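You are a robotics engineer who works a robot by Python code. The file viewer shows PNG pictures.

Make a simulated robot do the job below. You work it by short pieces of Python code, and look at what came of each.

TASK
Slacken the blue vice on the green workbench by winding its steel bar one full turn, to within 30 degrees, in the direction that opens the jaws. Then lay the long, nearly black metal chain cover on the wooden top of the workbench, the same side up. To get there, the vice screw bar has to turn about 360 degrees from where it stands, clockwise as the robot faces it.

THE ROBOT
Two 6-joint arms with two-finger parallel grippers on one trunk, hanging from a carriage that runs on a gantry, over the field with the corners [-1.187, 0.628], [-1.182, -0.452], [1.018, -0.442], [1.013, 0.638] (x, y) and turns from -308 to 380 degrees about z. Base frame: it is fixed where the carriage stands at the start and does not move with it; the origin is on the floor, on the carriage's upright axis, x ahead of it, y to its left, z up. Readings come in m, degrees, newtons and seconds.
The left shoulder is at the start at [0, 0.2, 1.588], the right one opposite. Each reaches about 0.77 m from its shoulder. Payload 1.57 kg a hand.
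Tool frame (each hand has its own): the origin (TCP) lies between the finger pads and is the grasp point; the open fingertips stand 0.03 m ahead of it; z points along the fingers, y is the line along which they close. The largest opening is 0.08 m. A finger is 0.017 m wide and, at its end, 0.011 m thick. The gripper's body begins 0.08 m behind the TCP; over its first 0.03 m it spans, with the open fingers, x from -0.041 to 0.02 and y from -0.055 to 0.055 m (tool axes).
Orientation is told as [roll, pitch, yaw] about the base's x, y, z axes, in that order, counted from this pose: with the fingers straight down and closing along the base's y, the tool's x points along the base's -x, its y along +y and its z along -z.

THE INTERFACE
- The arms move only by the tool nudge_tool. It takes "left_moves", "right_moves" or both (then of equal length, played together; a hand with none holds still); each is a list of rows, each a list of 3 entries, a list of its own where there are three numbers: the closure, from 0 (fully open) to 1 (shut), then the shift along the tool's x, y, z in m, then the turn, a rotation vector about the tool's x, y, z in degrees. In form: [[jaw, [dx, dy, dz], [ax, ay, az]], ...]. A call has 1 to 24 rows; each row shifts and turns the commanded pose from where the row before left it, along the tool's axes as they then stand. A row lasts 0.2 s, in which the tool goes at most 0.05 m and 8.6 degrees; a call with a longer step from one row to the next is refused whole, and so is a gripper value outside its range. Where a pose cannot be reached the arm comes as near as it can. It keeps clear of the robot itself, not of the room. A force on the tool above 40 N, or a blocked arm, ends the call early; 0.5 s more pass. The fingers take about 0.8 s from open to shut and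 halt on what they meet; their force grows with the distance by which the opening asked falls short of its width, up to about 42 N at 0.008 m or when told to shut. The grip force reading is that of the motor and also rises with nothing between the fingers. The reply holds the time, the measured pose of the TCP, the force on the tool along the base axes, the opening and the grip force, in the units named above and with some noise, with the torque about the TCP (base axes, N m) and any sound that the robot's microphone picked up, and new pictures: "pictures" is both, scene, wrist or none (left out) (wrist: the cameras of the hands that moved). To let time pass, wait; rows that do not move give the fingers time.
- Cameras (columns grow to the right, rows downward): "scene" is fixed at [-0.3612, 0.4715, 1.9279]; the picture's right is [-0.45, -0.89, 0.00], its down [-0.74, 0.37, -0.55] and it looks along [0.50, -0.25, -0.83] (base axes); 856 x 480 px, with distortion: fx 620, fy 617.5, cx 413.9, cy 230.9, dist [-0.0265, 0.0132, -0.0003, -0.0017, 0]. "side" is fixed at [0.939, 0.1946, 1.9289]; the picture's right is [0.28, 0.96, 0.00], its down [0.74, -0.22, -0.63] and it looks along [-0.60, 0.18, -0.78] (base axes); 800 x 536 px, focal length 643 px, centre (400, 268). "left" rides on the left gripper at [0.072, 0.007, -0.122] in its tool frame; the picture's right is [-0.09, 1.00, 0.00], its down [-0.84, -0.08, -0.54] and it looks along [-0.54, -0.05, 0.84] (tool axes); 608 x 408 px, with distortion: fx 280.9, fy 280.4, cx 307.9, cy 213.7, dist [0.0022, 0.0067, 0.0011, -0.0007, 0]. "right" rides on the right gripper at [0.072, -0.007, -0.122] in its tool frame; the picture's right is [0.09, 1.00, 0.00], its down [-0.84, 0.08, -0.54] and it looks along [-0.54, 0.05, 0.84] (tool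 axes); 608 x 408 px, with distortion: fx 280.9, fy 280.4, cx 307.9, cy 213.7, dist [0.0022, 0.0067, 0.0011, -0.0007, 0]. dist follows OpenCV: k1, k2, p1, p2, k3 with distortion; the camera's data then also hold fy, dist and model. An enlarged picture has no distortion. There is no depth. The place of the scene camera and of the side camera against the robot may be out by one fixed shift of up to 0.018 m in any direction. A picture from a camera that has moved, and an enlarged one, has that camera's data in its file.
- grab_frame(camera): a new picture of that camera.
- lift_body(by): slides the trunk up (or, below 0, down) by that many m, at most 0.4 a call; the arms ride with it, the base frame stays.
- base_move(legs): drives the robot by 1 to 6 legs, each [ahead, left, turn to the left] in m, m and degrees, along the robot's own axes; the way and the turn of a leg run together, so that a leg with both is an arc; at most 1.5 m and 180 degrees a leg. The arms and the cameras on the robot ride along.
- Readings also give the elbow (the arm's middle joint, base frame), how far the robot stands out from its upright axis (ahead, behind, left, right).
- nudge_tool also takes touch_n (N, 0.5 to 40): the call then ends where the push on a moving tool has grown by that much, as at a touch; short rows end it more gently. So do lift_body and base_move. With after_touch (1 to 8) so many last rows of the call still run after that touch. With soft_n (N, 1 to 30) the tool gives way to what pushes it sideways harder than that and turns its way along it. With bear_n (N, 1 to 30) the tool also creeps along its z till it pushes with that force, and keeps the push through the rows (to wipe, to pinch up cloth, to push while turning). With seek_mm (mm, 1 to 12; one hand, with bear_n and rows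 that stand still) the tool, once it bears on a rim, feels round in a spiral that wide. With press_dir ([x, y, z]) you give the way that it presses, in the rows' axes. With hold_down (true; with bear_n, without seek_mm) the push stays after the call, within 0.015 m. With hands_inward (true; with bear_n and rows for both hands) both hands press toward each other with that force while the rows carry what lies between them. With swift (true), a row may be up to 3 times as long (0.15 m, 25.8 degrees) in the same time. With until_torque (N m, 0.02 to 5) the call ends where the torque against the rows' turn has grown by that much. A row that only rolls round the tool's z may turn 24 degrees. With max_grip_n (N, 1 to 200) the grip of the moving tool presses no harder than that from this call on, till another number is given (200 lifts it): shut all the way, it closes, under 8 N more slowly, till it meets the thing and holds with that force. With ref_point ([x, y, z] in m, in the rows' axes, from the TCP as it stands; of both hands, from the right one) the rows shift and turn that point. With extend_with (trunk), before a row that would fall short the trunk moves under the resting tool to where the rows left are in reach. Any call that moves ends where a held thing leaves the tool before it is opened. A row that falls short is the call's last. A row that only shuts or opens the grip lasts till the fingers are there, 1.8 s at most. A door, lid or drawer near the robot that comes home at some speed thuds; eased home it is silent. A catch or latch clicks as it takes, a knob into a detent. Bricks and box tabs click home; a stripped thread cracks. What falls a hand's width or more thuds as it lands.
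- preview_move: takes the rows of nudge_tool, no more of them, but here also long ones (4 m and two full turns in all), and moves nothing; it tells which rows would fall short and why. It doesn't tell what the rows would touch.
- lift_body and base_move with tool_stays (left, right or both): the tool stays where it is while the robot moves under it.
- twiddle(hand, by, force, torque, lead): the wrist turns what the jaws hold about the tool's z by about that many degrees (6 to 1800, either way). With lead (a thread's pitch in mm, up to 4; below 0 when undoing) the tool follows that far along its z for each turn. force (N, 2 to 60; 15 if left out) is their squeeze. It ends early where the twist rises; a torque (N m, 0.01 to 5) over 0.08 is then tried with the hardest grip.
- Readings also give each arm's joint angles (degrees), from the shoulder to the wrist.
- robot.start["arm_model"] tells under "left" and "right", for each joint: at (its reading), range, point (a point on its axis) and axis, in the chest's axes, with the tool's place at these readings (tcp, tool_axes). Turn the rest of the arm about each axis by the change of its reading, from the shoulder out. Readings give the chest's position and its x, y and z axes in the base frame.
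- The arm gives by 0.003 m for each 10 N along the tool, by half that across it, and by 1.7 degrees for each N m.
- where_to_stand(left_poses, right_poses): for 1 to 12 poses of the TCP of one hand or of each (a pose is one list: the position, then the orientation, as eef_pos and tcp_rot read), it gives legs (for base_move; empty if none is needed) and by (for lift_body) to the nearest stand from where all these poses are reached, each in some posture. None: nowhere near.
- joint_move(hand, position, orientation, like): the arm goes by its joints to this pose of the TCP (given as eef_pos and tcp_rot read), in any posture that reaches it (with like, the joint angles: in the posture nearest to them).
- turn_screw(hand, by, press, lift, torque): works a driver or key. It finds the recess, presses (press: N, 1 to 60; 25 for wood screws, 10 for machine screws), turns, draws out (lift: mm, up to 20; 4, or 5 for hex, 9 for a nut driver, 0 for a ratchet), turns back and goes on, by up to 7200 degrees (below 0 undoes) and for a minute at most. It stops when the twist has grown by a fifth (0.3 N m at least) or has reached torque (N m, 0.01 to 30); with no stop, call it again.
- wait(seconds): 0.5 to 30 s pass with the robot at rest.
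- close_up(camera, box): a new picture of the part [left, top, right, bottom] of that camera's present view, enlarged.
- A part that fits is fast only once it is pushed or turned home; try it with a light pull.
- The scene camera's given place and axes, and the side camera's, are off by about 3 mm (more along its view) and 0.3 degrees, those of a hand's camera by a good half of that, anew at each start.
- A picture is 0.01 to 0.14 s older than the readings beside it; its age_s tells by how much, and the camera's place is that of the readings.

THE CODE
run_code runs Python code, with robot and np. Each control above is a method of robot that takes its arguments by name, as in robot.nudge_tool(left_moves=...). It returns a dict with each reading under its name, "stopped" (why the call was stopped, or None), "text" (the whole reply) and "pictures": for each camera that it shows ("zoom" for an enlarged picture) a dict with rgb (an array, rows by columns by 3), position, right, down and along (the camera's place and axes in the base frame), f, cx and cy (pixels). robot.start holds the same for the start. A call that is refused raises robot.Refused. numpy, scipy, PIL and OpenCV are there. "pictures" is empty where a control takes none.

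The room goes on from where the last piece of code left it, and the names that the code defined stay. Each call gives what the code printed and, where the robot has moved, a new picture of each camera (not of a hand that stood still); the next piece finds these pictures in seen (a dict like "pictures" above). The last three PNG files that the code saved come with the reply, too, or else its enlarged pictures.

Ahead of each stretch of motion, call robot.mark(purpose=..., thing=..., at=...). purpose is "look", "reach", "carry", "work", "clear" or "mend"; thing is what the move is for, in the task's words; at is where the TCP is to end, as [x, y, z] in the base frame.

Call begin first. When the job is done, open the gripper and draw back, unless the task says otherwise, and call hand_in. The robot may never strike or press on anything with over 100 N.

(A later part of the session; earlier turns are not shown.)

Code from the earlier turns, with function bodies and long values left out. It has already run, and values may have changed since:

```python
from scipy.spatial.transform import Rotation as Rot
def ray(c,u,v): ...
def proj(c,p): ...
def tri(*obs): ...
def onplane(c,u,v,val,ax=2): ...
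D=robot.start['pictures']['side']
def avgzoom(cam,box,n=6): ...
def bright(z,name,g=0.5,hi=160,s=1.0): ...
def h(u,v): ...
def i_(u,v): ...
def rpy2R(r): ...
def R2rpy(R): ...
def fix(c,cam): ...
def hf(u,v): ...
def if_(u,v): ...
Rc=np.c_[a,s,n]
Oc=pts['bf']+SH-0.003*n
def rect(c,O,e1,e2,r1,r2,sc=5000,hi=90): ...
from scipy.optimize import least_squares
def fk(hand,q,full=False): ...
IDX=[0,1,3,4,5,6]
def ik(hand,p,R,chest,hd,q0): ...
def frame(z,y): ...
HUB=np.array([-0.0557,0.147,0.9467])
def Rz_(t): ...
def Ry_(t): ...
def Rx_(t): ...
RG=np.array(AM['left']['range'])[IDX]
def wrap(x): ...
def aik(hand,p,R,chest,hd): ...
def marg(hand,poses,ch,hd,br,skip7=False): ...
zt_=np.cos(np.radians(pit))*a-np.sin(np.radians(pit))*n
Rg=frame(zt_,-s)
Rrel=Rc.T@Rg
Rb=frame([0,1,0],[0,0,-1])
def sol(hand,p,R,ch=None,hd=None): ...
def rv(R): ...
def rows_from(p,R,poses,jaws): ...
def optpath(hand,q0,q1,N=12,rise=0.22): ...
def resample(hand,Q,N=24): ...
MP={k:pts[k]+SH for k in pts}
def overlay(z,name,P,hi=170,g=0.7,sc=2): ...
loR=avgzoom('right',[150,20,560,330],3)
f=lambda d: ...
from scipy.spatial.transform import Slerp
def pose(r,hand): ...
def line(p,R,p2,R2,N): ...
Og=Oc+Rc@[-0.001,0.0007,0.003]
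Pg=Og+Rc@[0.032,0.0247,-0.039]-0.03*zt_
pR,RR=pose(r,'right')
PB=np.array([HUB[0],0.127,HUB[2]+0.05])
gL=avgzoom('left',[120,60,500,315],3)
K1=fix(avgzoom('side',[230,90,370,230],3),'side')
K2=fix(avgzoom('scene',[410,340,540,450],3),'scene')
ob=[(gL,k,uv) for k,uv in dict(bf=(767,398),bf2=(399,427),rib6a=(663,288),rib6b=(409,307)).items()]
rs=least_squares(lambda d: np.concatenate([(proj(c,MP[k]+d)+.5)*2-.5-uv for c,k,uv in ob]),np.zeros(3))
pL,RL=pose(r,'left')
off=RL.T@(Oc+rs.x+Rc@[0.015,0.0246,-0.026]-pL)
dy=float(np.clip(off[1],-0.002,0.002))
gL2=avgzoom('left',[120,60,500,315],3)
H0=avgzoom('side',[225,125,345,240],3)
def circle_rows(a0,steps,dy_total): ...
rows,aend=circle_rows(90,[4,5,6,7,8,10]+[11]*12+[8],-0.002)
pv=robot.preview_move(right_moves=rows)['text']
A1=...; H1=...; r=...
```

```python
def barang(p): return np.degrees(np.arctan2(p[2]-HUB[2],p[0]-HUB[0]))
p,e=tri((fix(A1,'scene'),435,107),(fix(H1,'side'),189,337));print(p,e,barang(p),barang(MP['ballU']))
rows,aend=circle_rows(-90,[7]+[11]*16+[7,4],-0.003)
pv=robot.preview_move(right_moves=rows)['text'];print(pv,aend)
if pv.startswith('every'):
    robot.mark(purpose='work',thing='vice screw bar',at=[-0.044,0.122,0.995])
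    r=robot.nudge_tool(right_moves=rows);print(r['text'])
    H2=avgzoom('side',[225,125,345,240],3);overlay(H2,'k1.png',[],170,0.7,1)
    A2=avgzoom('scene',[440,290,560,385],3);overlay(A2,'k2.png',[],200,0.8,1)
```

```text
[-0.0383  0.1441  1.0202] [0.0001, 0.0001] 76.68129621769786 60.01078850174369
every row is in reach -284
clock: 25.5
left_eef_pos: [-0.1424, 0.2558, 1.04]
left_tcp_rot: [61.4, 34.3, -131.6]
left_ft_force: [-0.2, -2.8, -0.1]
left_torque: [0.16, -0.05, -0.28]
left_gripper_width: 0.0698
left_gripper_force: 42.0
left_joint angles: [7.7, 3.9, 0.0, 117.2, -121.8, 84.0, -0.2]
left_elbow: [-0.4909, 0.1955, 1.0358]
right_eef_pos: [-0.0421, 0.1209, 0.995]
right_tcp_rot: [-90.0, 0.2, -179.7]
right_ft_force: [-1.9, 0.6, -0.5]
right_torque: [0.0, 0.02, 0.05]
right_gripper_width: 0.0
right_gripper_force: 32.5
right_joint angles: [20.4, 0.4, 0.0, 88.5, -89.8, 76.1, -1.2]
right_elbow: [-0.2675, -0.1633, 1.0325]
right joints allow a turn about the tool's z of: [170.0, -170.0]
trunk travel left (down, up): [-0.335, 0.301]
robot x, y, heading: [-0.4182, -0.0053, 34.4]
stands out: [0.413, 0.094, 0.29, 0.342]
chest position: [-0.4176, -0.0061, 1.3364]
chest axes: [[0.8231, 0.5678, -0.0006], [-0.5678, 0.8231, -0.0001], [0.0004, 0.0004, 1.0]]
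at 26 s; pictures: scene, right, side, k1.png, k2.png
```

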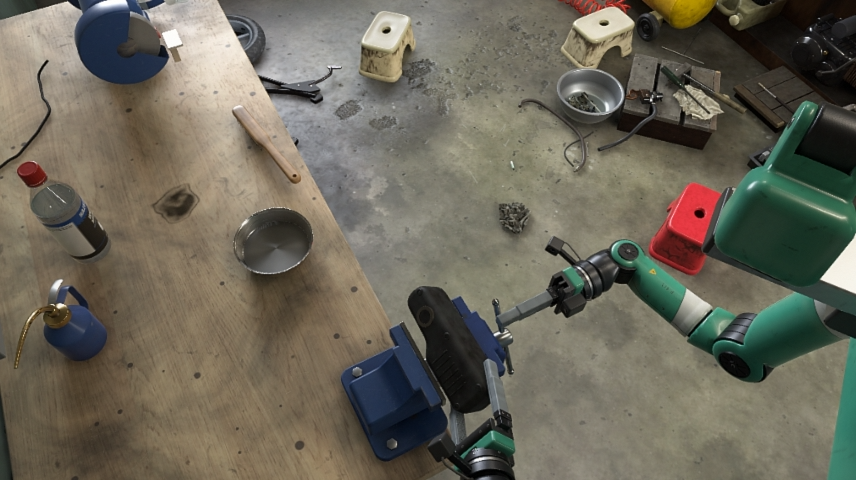

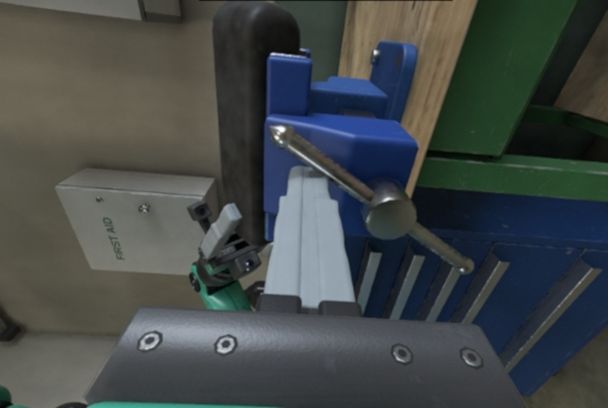

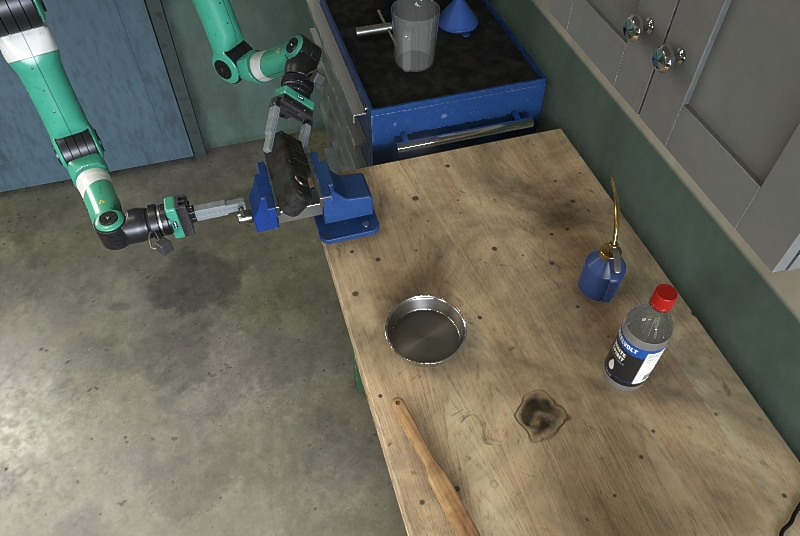

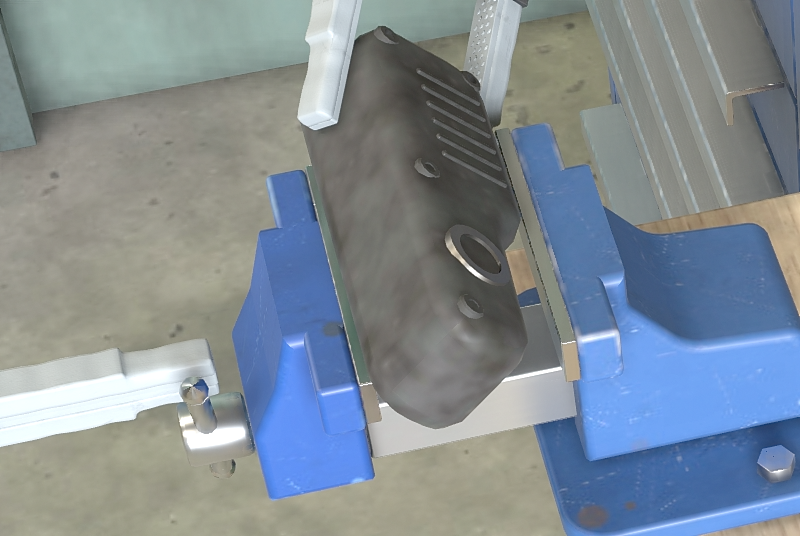

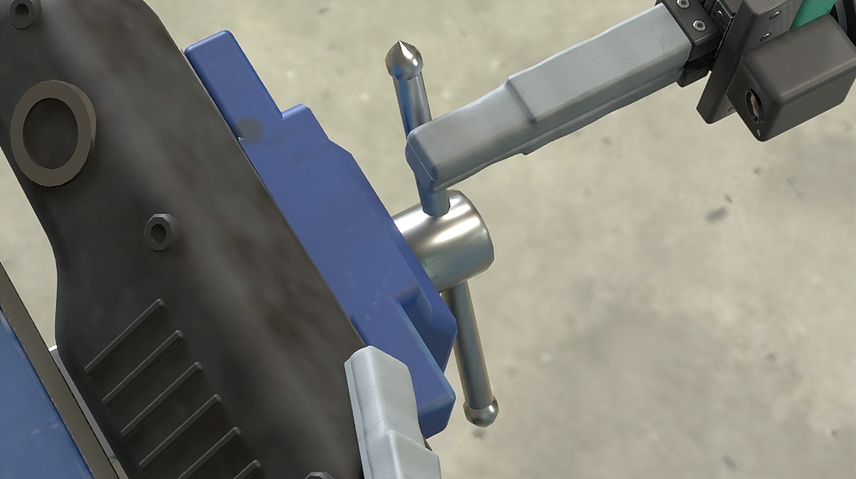

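```python
p,e=tri((fix(A2,'scene'),404,61),(fix(H2,'side'),193,390));print(p,e,'turned',60+360-barang(p))
pR,RR=pose(r,'right')
W=[pR+d for d in np.array([[-0.003,-0.004,0.001],[-0.004,-0.016,0.002],[-0.002,-0.036,0.002],[0.003,-0.06,0.002],[0.008,-0.082,0.002],[0.012,-0.098,0.002],[0.014,-0.106,0.002]])]
robot.mark(purpose='clear',thing='vice screw bar',at=W[-1].round(3).tolist())
r=robot.nudge_tool(right_moves=rows_from(pR,Rb,[(w,Rb) for w in W],[1,1,1,0.8,0.5,0.25,0]))
print(r['stopped'])
pL,RL=pose(r,'left')
W=[pL+[0,0,dz] for dz in (0.004,0.012,0.024,0.038,0.052,0.062)]
robot.mark(purpose='carry',thing='chain cover',at=W[-1].round(3).tolist())
r=robot.nudge_tool(left_moves=rows_from(pL,RL,[(w,RL) for w in W],1));print(r['text'])
U=avgzoom('right',[110,30,330,230],5);overlay(U,'u.png',[],90,0.8,2)
H3=avgzoom('side',[230,95,350,230],3);overlay(H3,'k1.png',[],140,0.7,1)
```

```text
[-0.0159  0.1411  1.0108] [0.0002, 0.0002] turned 361.8363458550566
None
clock: 30.0
left_eef_pos: [-0.1414, 0.2565, 1.1017]
left_tcp_rot: [61.5, 34.1, -131.1]
left_ft_force: [0.5, 0.5, -3.9]
left_torque: [0.02, 0.26, -0.03]
left_gripper_width: 0.0698
left_gripper_force: 42.2
left_joint angles: [7.7, 10.0, 0.0, 126.6, -122.6, 91.9, 13.2]
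left_elbow: [-0.4701, 0.2172, 1.0436]
right_eef_pos: [-0.0278, 0.0171, 0.9964]
right_tcp_rot: [-89.9, 0.2, 179.9]
right_ft_force: [-0.1, -0.3, 0.1]
right_torque: [0.01, 0.05, 0.0]
right_gripper_width: 0.08
right_gripper_force: 0.1
right_joint angles: [42.4, 2.1, 0.0, 86.9, -90.3, 97.7, -1.2]
right_elbow: [-0.2631, -0.1749, 1.0344]
left joints allow a turn about the tool's z of: [180.0, -160.0]
trunk travel left (down, up): [-0.335, 0.301]
robot x, y, heading: [-0.4182, -0.0053, 34.4]
stands out: [0.413, 0.094, 0.286, 0.436]
chest position: [-0.4173, -0.0057, 1.3363]
chest axes: [[0.8231, 0.5678, -0.0002], [-0.5678, 0.8231, 0.0], [0.0001, 0.0001, 1.0]]
at 30 s; pictures: scene, right, left, side, u.png, k1.png
```

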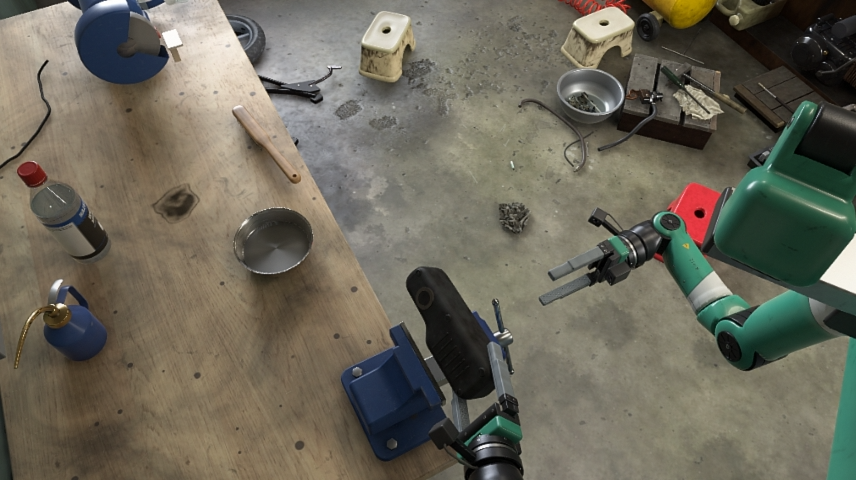

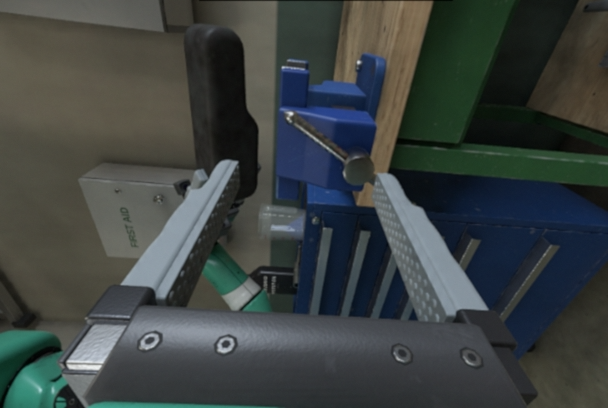

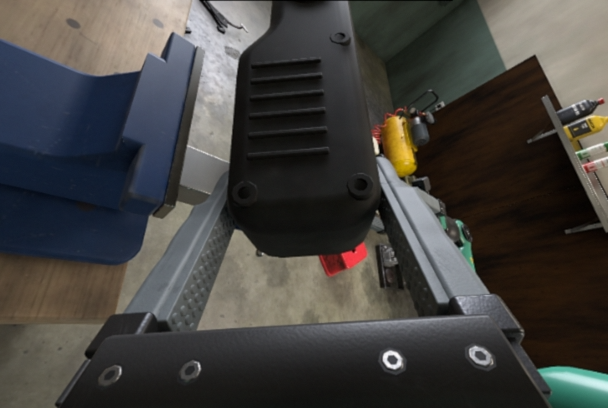

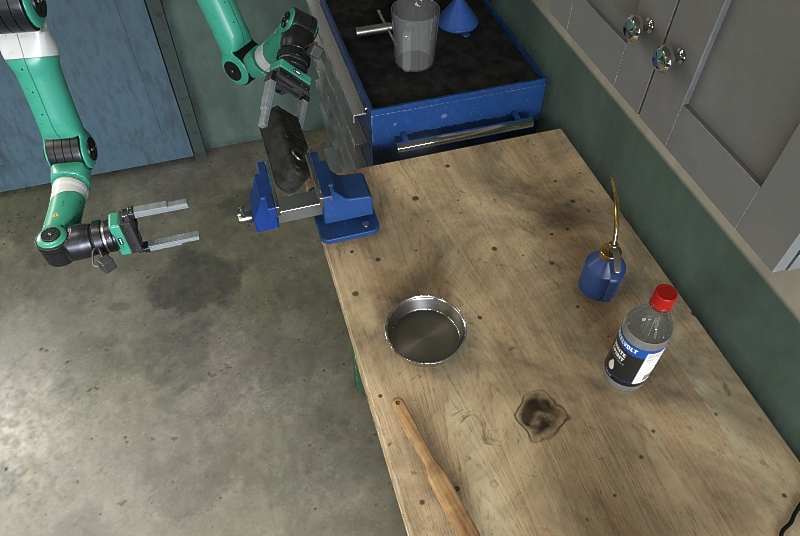

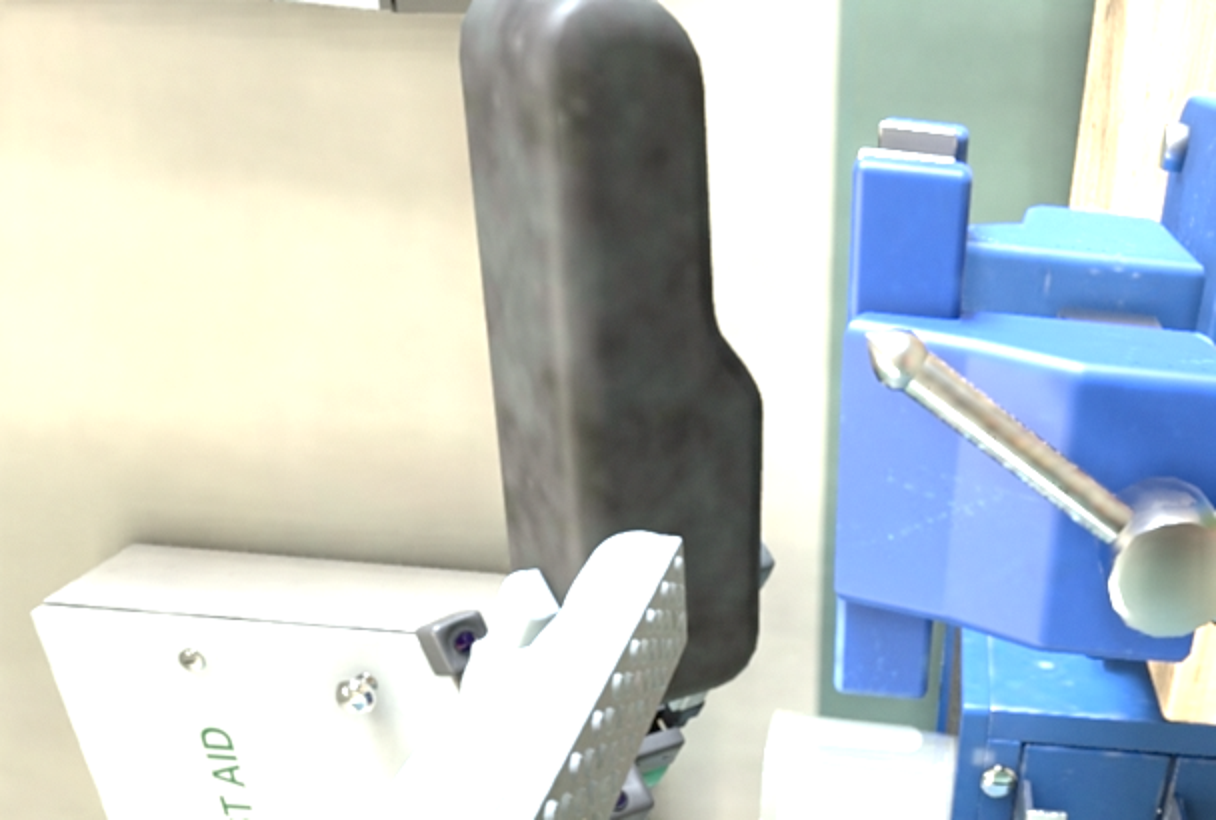

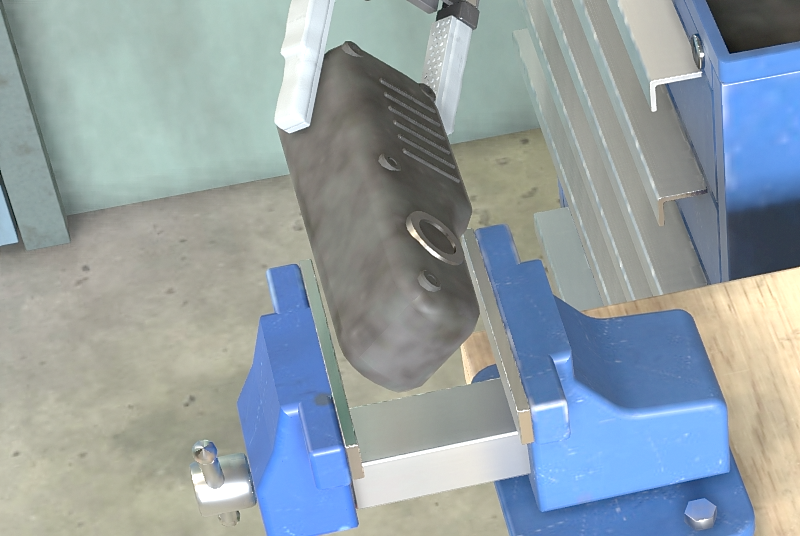

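```python
Df=fix(D,'side')
print('cart corner',tri((Df,369,108),(seen['right'],312,211)),tri((Df,369,108),(loR,(520+.5)/2,(508+.5)/2)))
CH=np.array(r['chest position']);HD=34.6
pL,RL=pose(r,'left')
Rend=Rz_(np.radians(28))@Rrel;Pend=np.array([-0.05,0.54,0.948])
from scipy.special import comb
def bez(C,t): 
    n_=len(C)-1;return sum(comb(n_,k)*t**k*(1-t)**(n_-k)*np.array(C[k]) for k in range(n_+1))
Cc=[pL,pL+[0.02,0.12,0.012],Pend+[0,0,0.17],Pend]
N=18;tt=np.linspace(0,1,N+1)[1:];tt=0.5*tt+0.5*(3*tt**2-2*tt**3)
sl=Slerp([0,1],Rot.from_matrix([RL,Rend]))
path=[(bez(Cc,t),sl(min(1,t/0.85)).as_matrix()) for t in tt]
box=np.array([Rrel.T@(np.array([x,y,z])-[0.007,0.0245,-0.0227]) for x in np.linspace(-0.016,0.19,8) for y in (-0.011,0.06) for z in (-0.058,0.003)])
hb=np.array([[x,y,z] for x in (-0.05,0.02) for y in (-0.056,0.056) for z in (-0.08,-0.12)])
def dbox(P,lo,hi): return np.linalg.norm(np.maximum(0,np.maximum(np.array(lo)-P,P-np.array(hi))),axis=-1).min()
def dvice(P): return min(dbox(P,[-0.13,0.15,0.9],[0.02,0.335,1.033]),dbox(P,[-0.105,0.3,0.9],[-0.005,0.40,1.0]),dbox(P,[-0.14,0.29,0.9],[0.03,0.41,0.925]))
for p,R in path:
    q=sol('left',p,R);_,_,P=fk('left',q,True);Z=Rz_(np.radians(HD));el,wr=CH+Z@P[3],CH+Z@P[5]
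    print(p.round(3),q.round(),'cover-vice %.3f hand-vice %.3f arm axis-cart %.3f'%(dvice(p+box@R.T),dvice(p+hb@R.T),dbox(np.linspace(el,wr,8),[-1,0.49,0],[-0.27,1,1.0])))
rowsC=rows_from(pL,RL,path,1)
print(robot.preview_move(left_moves=rowsC)['text']);print((Pend+box@Rend.T)[[0,2,-4,-2]].round(3))
```

```text
cart corner (array([-0.3245,  0.4823,  0.9553]), [0.0014, 0.0014]) (array([-0.3281,  0.4862,  0.9442]), [0.0083, 0.0083])
[-0.139  0.268  1.103] [   8.   11.    0.  126. -124.   93.   13.] cover-vice 0.015 hand-vice 0.102 arm axis-cart 0.235
[-0.136  0.283  1.104] [   9.   13.    0.  125. -125.   93.   12.] cover-vice 0.015 hand-vice 0.108 arm axis-cart 0.233
[-0.132  0.301  1.105] [  10.   15.    0.  123. -127.   94.   10.] cover-vice 0.016 hand-vice 0.110 arm axis-cart 0.229
[-0.127  0.322  1.106] [  11.   18.    0.  121. -130.   94.    9.] cover-vice 0.019 hand-vice 0.110 arm axis-cart 0.225
[-0.121  0.345  1.107] [  11.   20.    0.  119. -133.   94.    6.] cover-vice 0.032 hand-vice 0.113 arm axis-cart 0.221
[-0.113  0.369  1.106] [  12.   23.    0.  116. -136.   93.    3.] cover-vice 0.051 hand-vice 0.120 arm axis-cart 0.216
[-0.105  0.394  1.104] [  12.   25.    0.  112. -139.   92.    0.] cover-vice 0.057 hand-vice 0.117 arm axis-cart 0.212
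[-0.097  0.419  1.1  ] [  12.   27.    0.  108. -143.   89.   -3.] cover-vice 0.059 hand-vice 0.105 arm axis-cart 0.207
[-0.088  0.443  1.093] [  12.   29.    0.  103. -147.   85.   -6.] cover-vice 0.070 hand-vice 0.096 arm axis-cart 0.203
[-0.08   0.466  1.084] [  11.   30.    0.   99. -150.   81.   -9.] cover-vice 0.063 hand-vice 0.089 arm axis-cart 0.199
[-0.072  0.485  1.072] [  11.   31.    0.   94. -154.   75.  -12.] cover-vice 0.059 hand-vice 0.086 arm axis-cart 0.192
[-0.066  0.502  1.058] [  10.   31.    0.   89. -157.   69.  -14.] cover-vice 0.063 hand-vice 0.075 arm axis-cart 0.183
[-0.06   0.516  1.041] [   9.   31.    0.   84. -160.   63.  -16.] cover-vice 0.072 hand-vice 0.057 arm axis-cart 0.171
[-0.056  0.526  1.022] [   8.   31.    0.   79. -164.   56.  -17.] cover-vice 0.083 hand-vice 0.043 arm axis-cart 0.156
[-0.053  0.533  1.002] [   8.   32.    0.   74. -164.   50.  -18.] cover-vice 0.091 hand-vice 0.040 arm axis-cart 0.141
[-0.051  0.537  0.982] [   8.   32.    0.   68. -162.   45.  -21.] cover-vice 0.088 hand-vice 0.043 arm axis-cart 0.124
[-0.05   0.539  0.964] [   8.   33.    0.   62. -161.   41.  -23.] cover-vice 0.087 hand-vice 0.044 arm axis-cart 0.109
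[-0.05   0.54   0.948] [   8.   33.    0.   57. -159.   37.  -26.] cover-vice 0.088 hand-vice 0.044 arm axis-cart 0.096
every row is in reach
[[-0.054  0.498  0.913]
 [-0.087  0.561  0.913]
 [ 0.128  0.595  0.913]
 [ 0.095  0.657  0.913]]
at 30 s; pictures: scene, side
```

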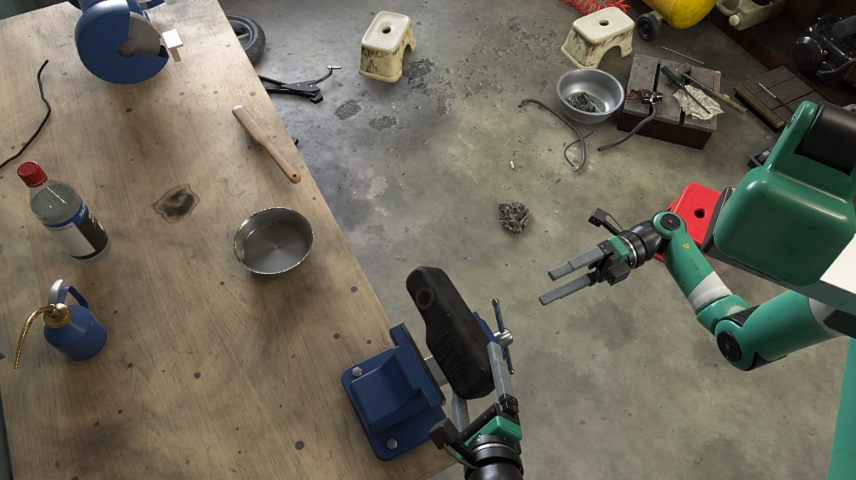

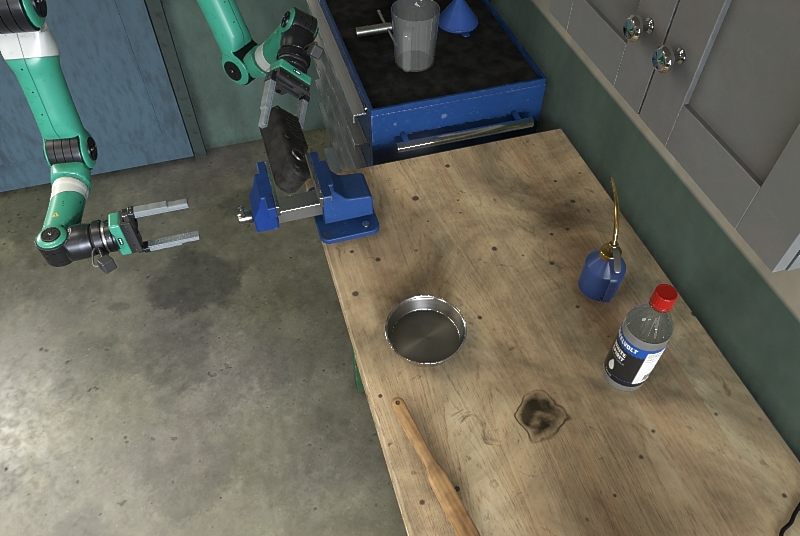

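```python
Rend=Rz_(np.radians(15))@Rrel;Pend=np.array([-0.05,0.54,0.946])
Cc=[pL,pL+[0.02,0.11,0.03],Pend+[0,0,0.15],Pend]
N=16;tt=np.linspace(0,1,N+1)[1:];tt=0.35*tt+0.65*(3*tt**2-2*tt**3)
sl=Slerp([0,1],Rot.from_matrix([RL,Rend]))
path=[(bez(Cc,t),sl(min(1,t/0.85)).as_matrix()) for t in tt]
chk=[]
for p,R in path:
    q=sol('left',p,R);_,_,P=fk('left',q,True);el,wr=CH+Z@P[3],CH+Z@P[5]
    chk.append([np.minimum(q[IDX]-RG[:,0],RG[:,1]-q[IDX]).min(),dvice(p+box@R.T),dvice(p+hb@R.T),dbox(np.linspace(el,wr,8),[-1,0.46,0],[-0.3,1,0.96])])
chk=np.min(chk,0);print(chk)
rowsC=rows_from(pL,RL,path,1);pv=robot.preview_move(left_moves=rowsC)['text'];print(pv)
if pv.startswith('every') and chk[0]>5 and chk[1]>0.012 and chk[2]>0.03 and chk[3]>0.09:
    robot.mark(purpose='carry',thing='chain cover',at=[-0.05,0.54,0.933])
    r=robot.nudge_tool(left_moves=rowsC);print(r['stopped'],r['left_eef_pos'],r['left_ft_force'],r['left_torque'])
    if r['stopped'] is None:
        dn=(Rend.T@[0,0,-0.003]).tolist()
        r=robot.nudge_tool(left_moves=[[1,dn,[0,0,0]]]*7,touch_n=3.5);print(r['text'])
        H4=avgzoom('side',[380,130,560,290],3);overlay(H4,'k1.png',[],200,0.7,1)
        A4=avgzoom('scene',[170,320,340,480],3);overlay(A4,'k2.png',[],170,0.7,1)
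```

```text
[17.38151917  0.01675311  0.05625109  0.12454893]
every row is in reach
None [-0.0471, 0.5396, 0.9472] [-0.9, -0.2, -3.0] [-0.07, 0.26, -0.03]
clock: 35.9
left_eef_pos: [-0.0459, 0.5408, 0.9369]
left_tcp_rot: [0.3, 57.2, -165.0]
left_ft_force: [0.0, -0.4, -3.7]
left_torque: [-0.05, 0.24, 0.01]
left_gripper_width: 0.0697
left_gripper_force: 42.2
left_joint angles: [13.4, 40.5, 0.0, 40.8, -132.8, 39.1, -59.3]
left_elbow: [-0.3842, 0.324, 1.1249]
right_eef_pos: [-0.0277, 0.0171, 0.9963]
right_tcp_rot: [-89.9, 0.2, 179.9]
right_ft_force: [0.6, 0.4, 0.8]
right_torque: [0.0, -0.03, -0.01]
right_gripper_width: 0.08
right_gripper_force: 0.1
right_joint angles: [42.4, 2.2, 0.0, 86.9, -90.3, 97.7, -1.2]
right_elbow: [-0.2631, -0.1749, 1.0344]
left joints allow a turn about the tool's z of: [110.0, -230.0]
trunk travel left (down, up): [-0.335, 0.301]
robot x, y, heading: [-0.4182, -0.0053, 34.4]
stands out: [0.658, 0.094, 0.36, 0.436]
chest position: [-0.4173, -0.0057, 1.3363]
chest axes: [[0.8231, 0.5679, -0.0001], [-0.5679, 0.8231, 0.0], [0.0001, 0.0001, 1.0]]
stopped in row 6 (left hand): the force on the tool changed by as much as was asked; the commanded pose now lies on the row's line, as far along as the tool got
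at 36 s; pictures: scene, left, side, k1.png, k2.png
```

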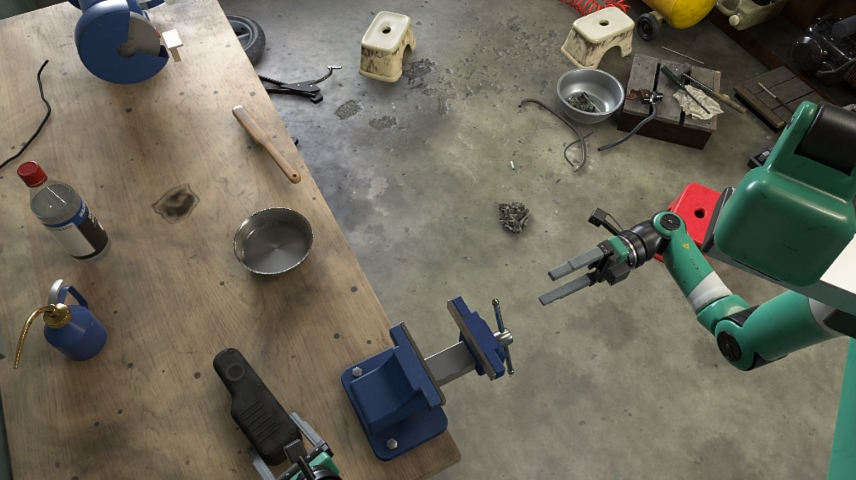

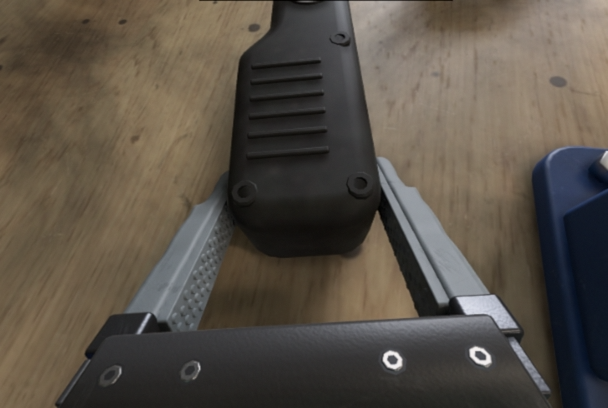

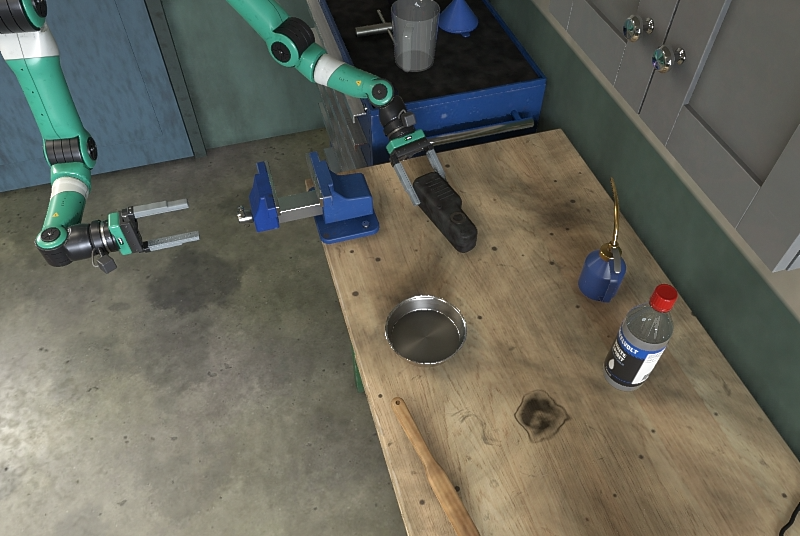

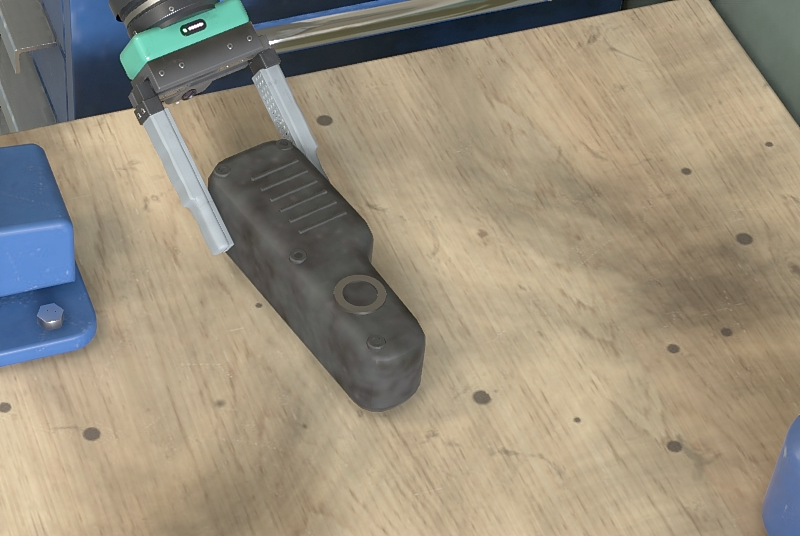

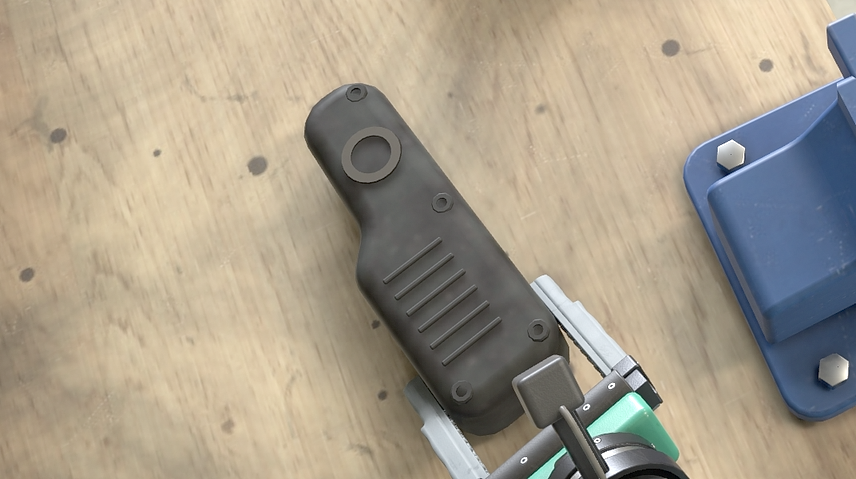

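```python
for nm,u,v in (('bt',(356,91),(376,342)),('bf',(538,329),(223,170)),('bf2',(460,391),(285,143))): print(nm,tri((fix(A4,'scene'),*u),(fix(H4,'side'),*v)))
dn=(Rend.T@[0,0,-0.002]).tolist()
r=robot.nudge_tool(left_moves=[[1,dn,[0,0,0]]]);print(r['left_eef_pos'],r['left_ft_force'],r['left_torque'])
if r['left_ft_force'][2]>-2.2:
    pL,RL=pose(r,'left')
    W=[pL,pL]+[pL-d*RL[:,2]+[0,0,u] for d,u in ((0.005,0.001),(0.015,0.004),(0.03,0.012),(0.047,0.024),(0.062,0.04),(0.072,0.056),(0.076,0.066))]
    rows=rows_from(pL,RL,[(w,RL) for w in W],0);pv=robot.preview_move(left_moves=rows)['text'];print(pv)
    if pv.startswith('every'):
        robot.mark(purpose='clear',thing='chain cover',at=W[-1].round(3).tolist())
        r=robot.nudge_tool(left_moves=rows);print(r['text'])
        H5=avgzoom('side',[380,130,560,290],3);overlay(H5,'k1.png',[],200,0.7,1)
        A5=avgzoom('scene',[170,320,340,480],3);overlay(A5,'k2.png',[],170,0.7,1)
        A6=avgzoom('scene',[440,290,560,385],3);overlay(A6,'k3.png',[],200,0.8,1)
```

```text
bt (array([0.1239, 0.5604, 0.9594]), [0.0002, 0.0002])
bf (array([-0.0456,  0.5163,  0.9593]), [0.0003, 0.0003])
bf2 (array([-0.0576,  0.5626,  0.9603]), [0.0002, 0.0002])
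[-0.0466, 0.5415, 0.9367] [-2.5, -0.7, 3.0] [-0.21, 0.02, -0.1]
every row is in reach
clock: 40.5
left_eef_pos: [-0.1072, 0.5245, 1.0414]
left_tcp_rot: [0.0, 57.3, -165.1]
left_ft_force: [-0.3, 0.4, -0.3]
left_torque: [-0.02, 0.0, 0.01]
left_gripper_width: 0.0799
left_gripper_force: 0.1
left_joint angles: [18.3, 28.4, 0.0, 88.9, -146.6, 70.2, -35.5]
left_elbow: [-0.4242, 0.297, 1.086]
right_eef_pos: [-0.0256, 0.017, 0.9959]
right_tcp_rot: [-89.9, 0.2, 179.9]
right_ft_force: [0.5, 0.0, -0.5]
right_torque: [-0.02, -0.02, 0.02]
right_gripper_width: 0.08
right_gripper_force: 0.0
right_joint angles: [42.4, 2.1, 0.0, 86.9, -90.3, 97.7, -1.2]
right_elbow: [-0.2572, -0.1758, 1.0331]
left joints allow a turn about the tool's z of: [130.0, -200.0]
trunk travel left (down, up): [-0.335, 0.301]
robot x, y, heading: [-0.4182, -0.0053, 34.4]
stands out: [0.601, 0.094, 0.378, 0.436]
chest position: [-0.4172, -0.0056, 1.3363]
chest axes: [[0.8231, 0.5678, 0.0], [-0.5678, 0.8231, 0.0], [0.0, 0.0, 1.0]]
at 40 s; pictures: scene, left, side, k1.png, k2.png, k3.png
```

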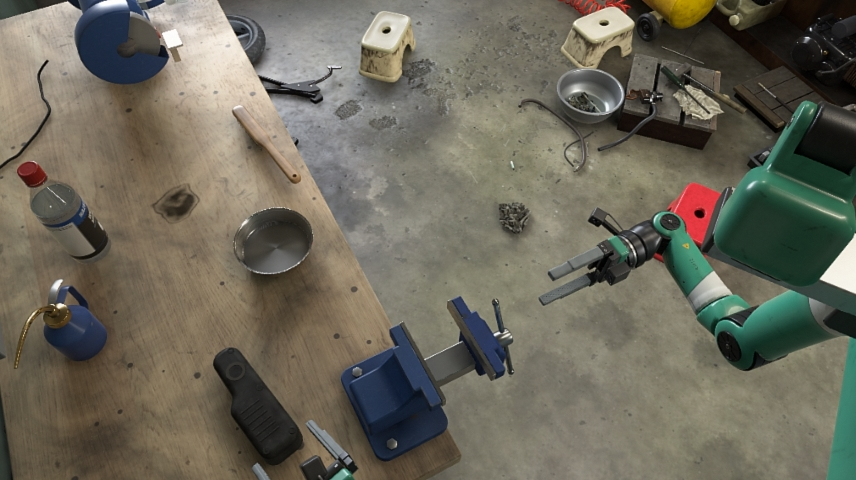

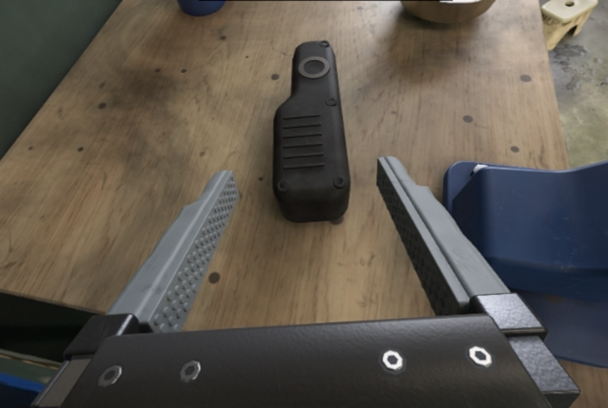

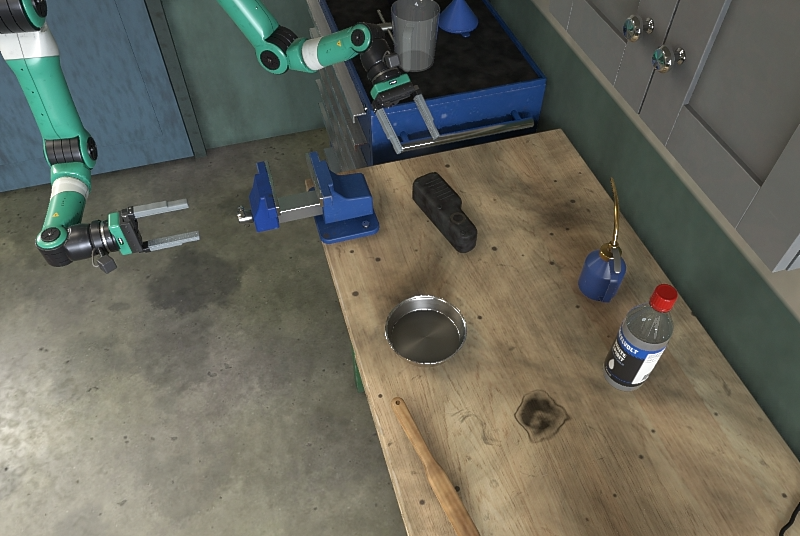

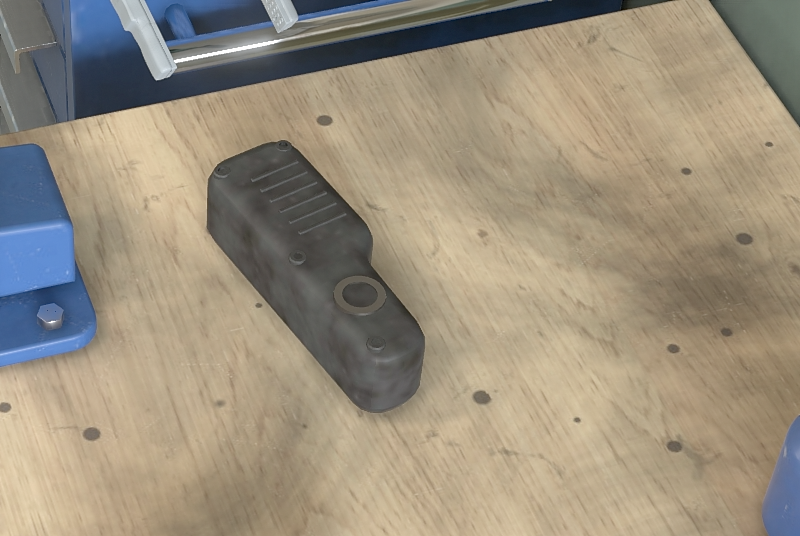

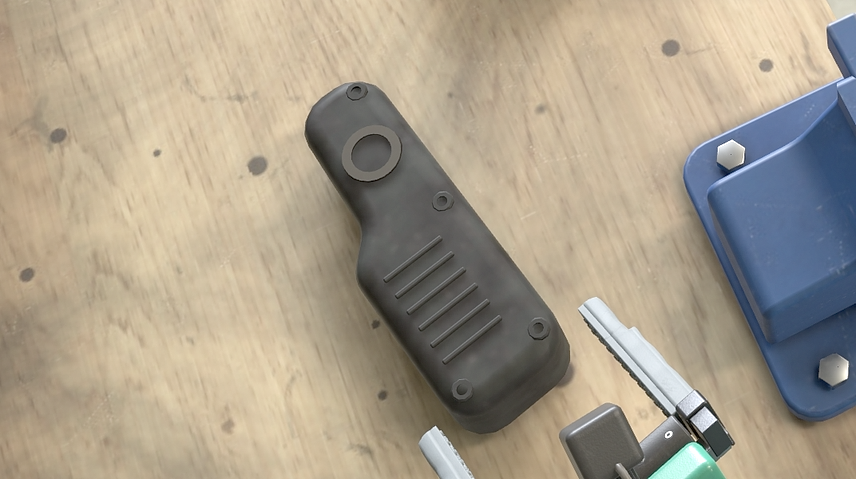

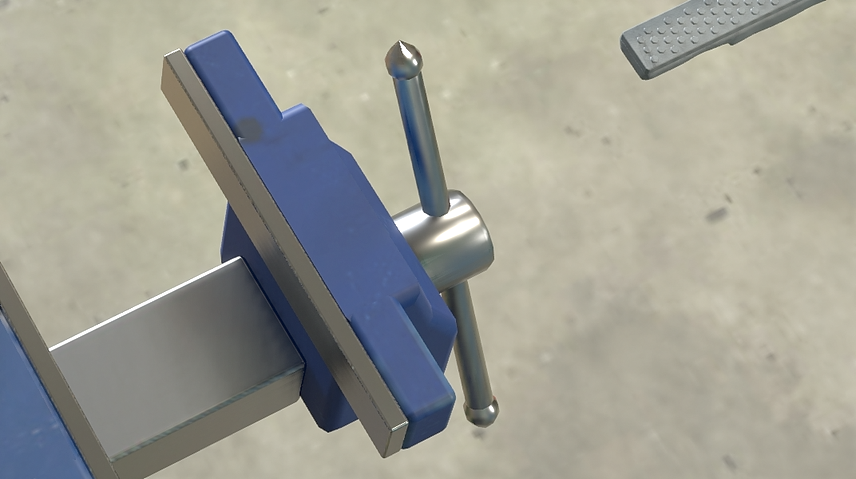

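Request:
hand_in()

```text
Handed in.
```

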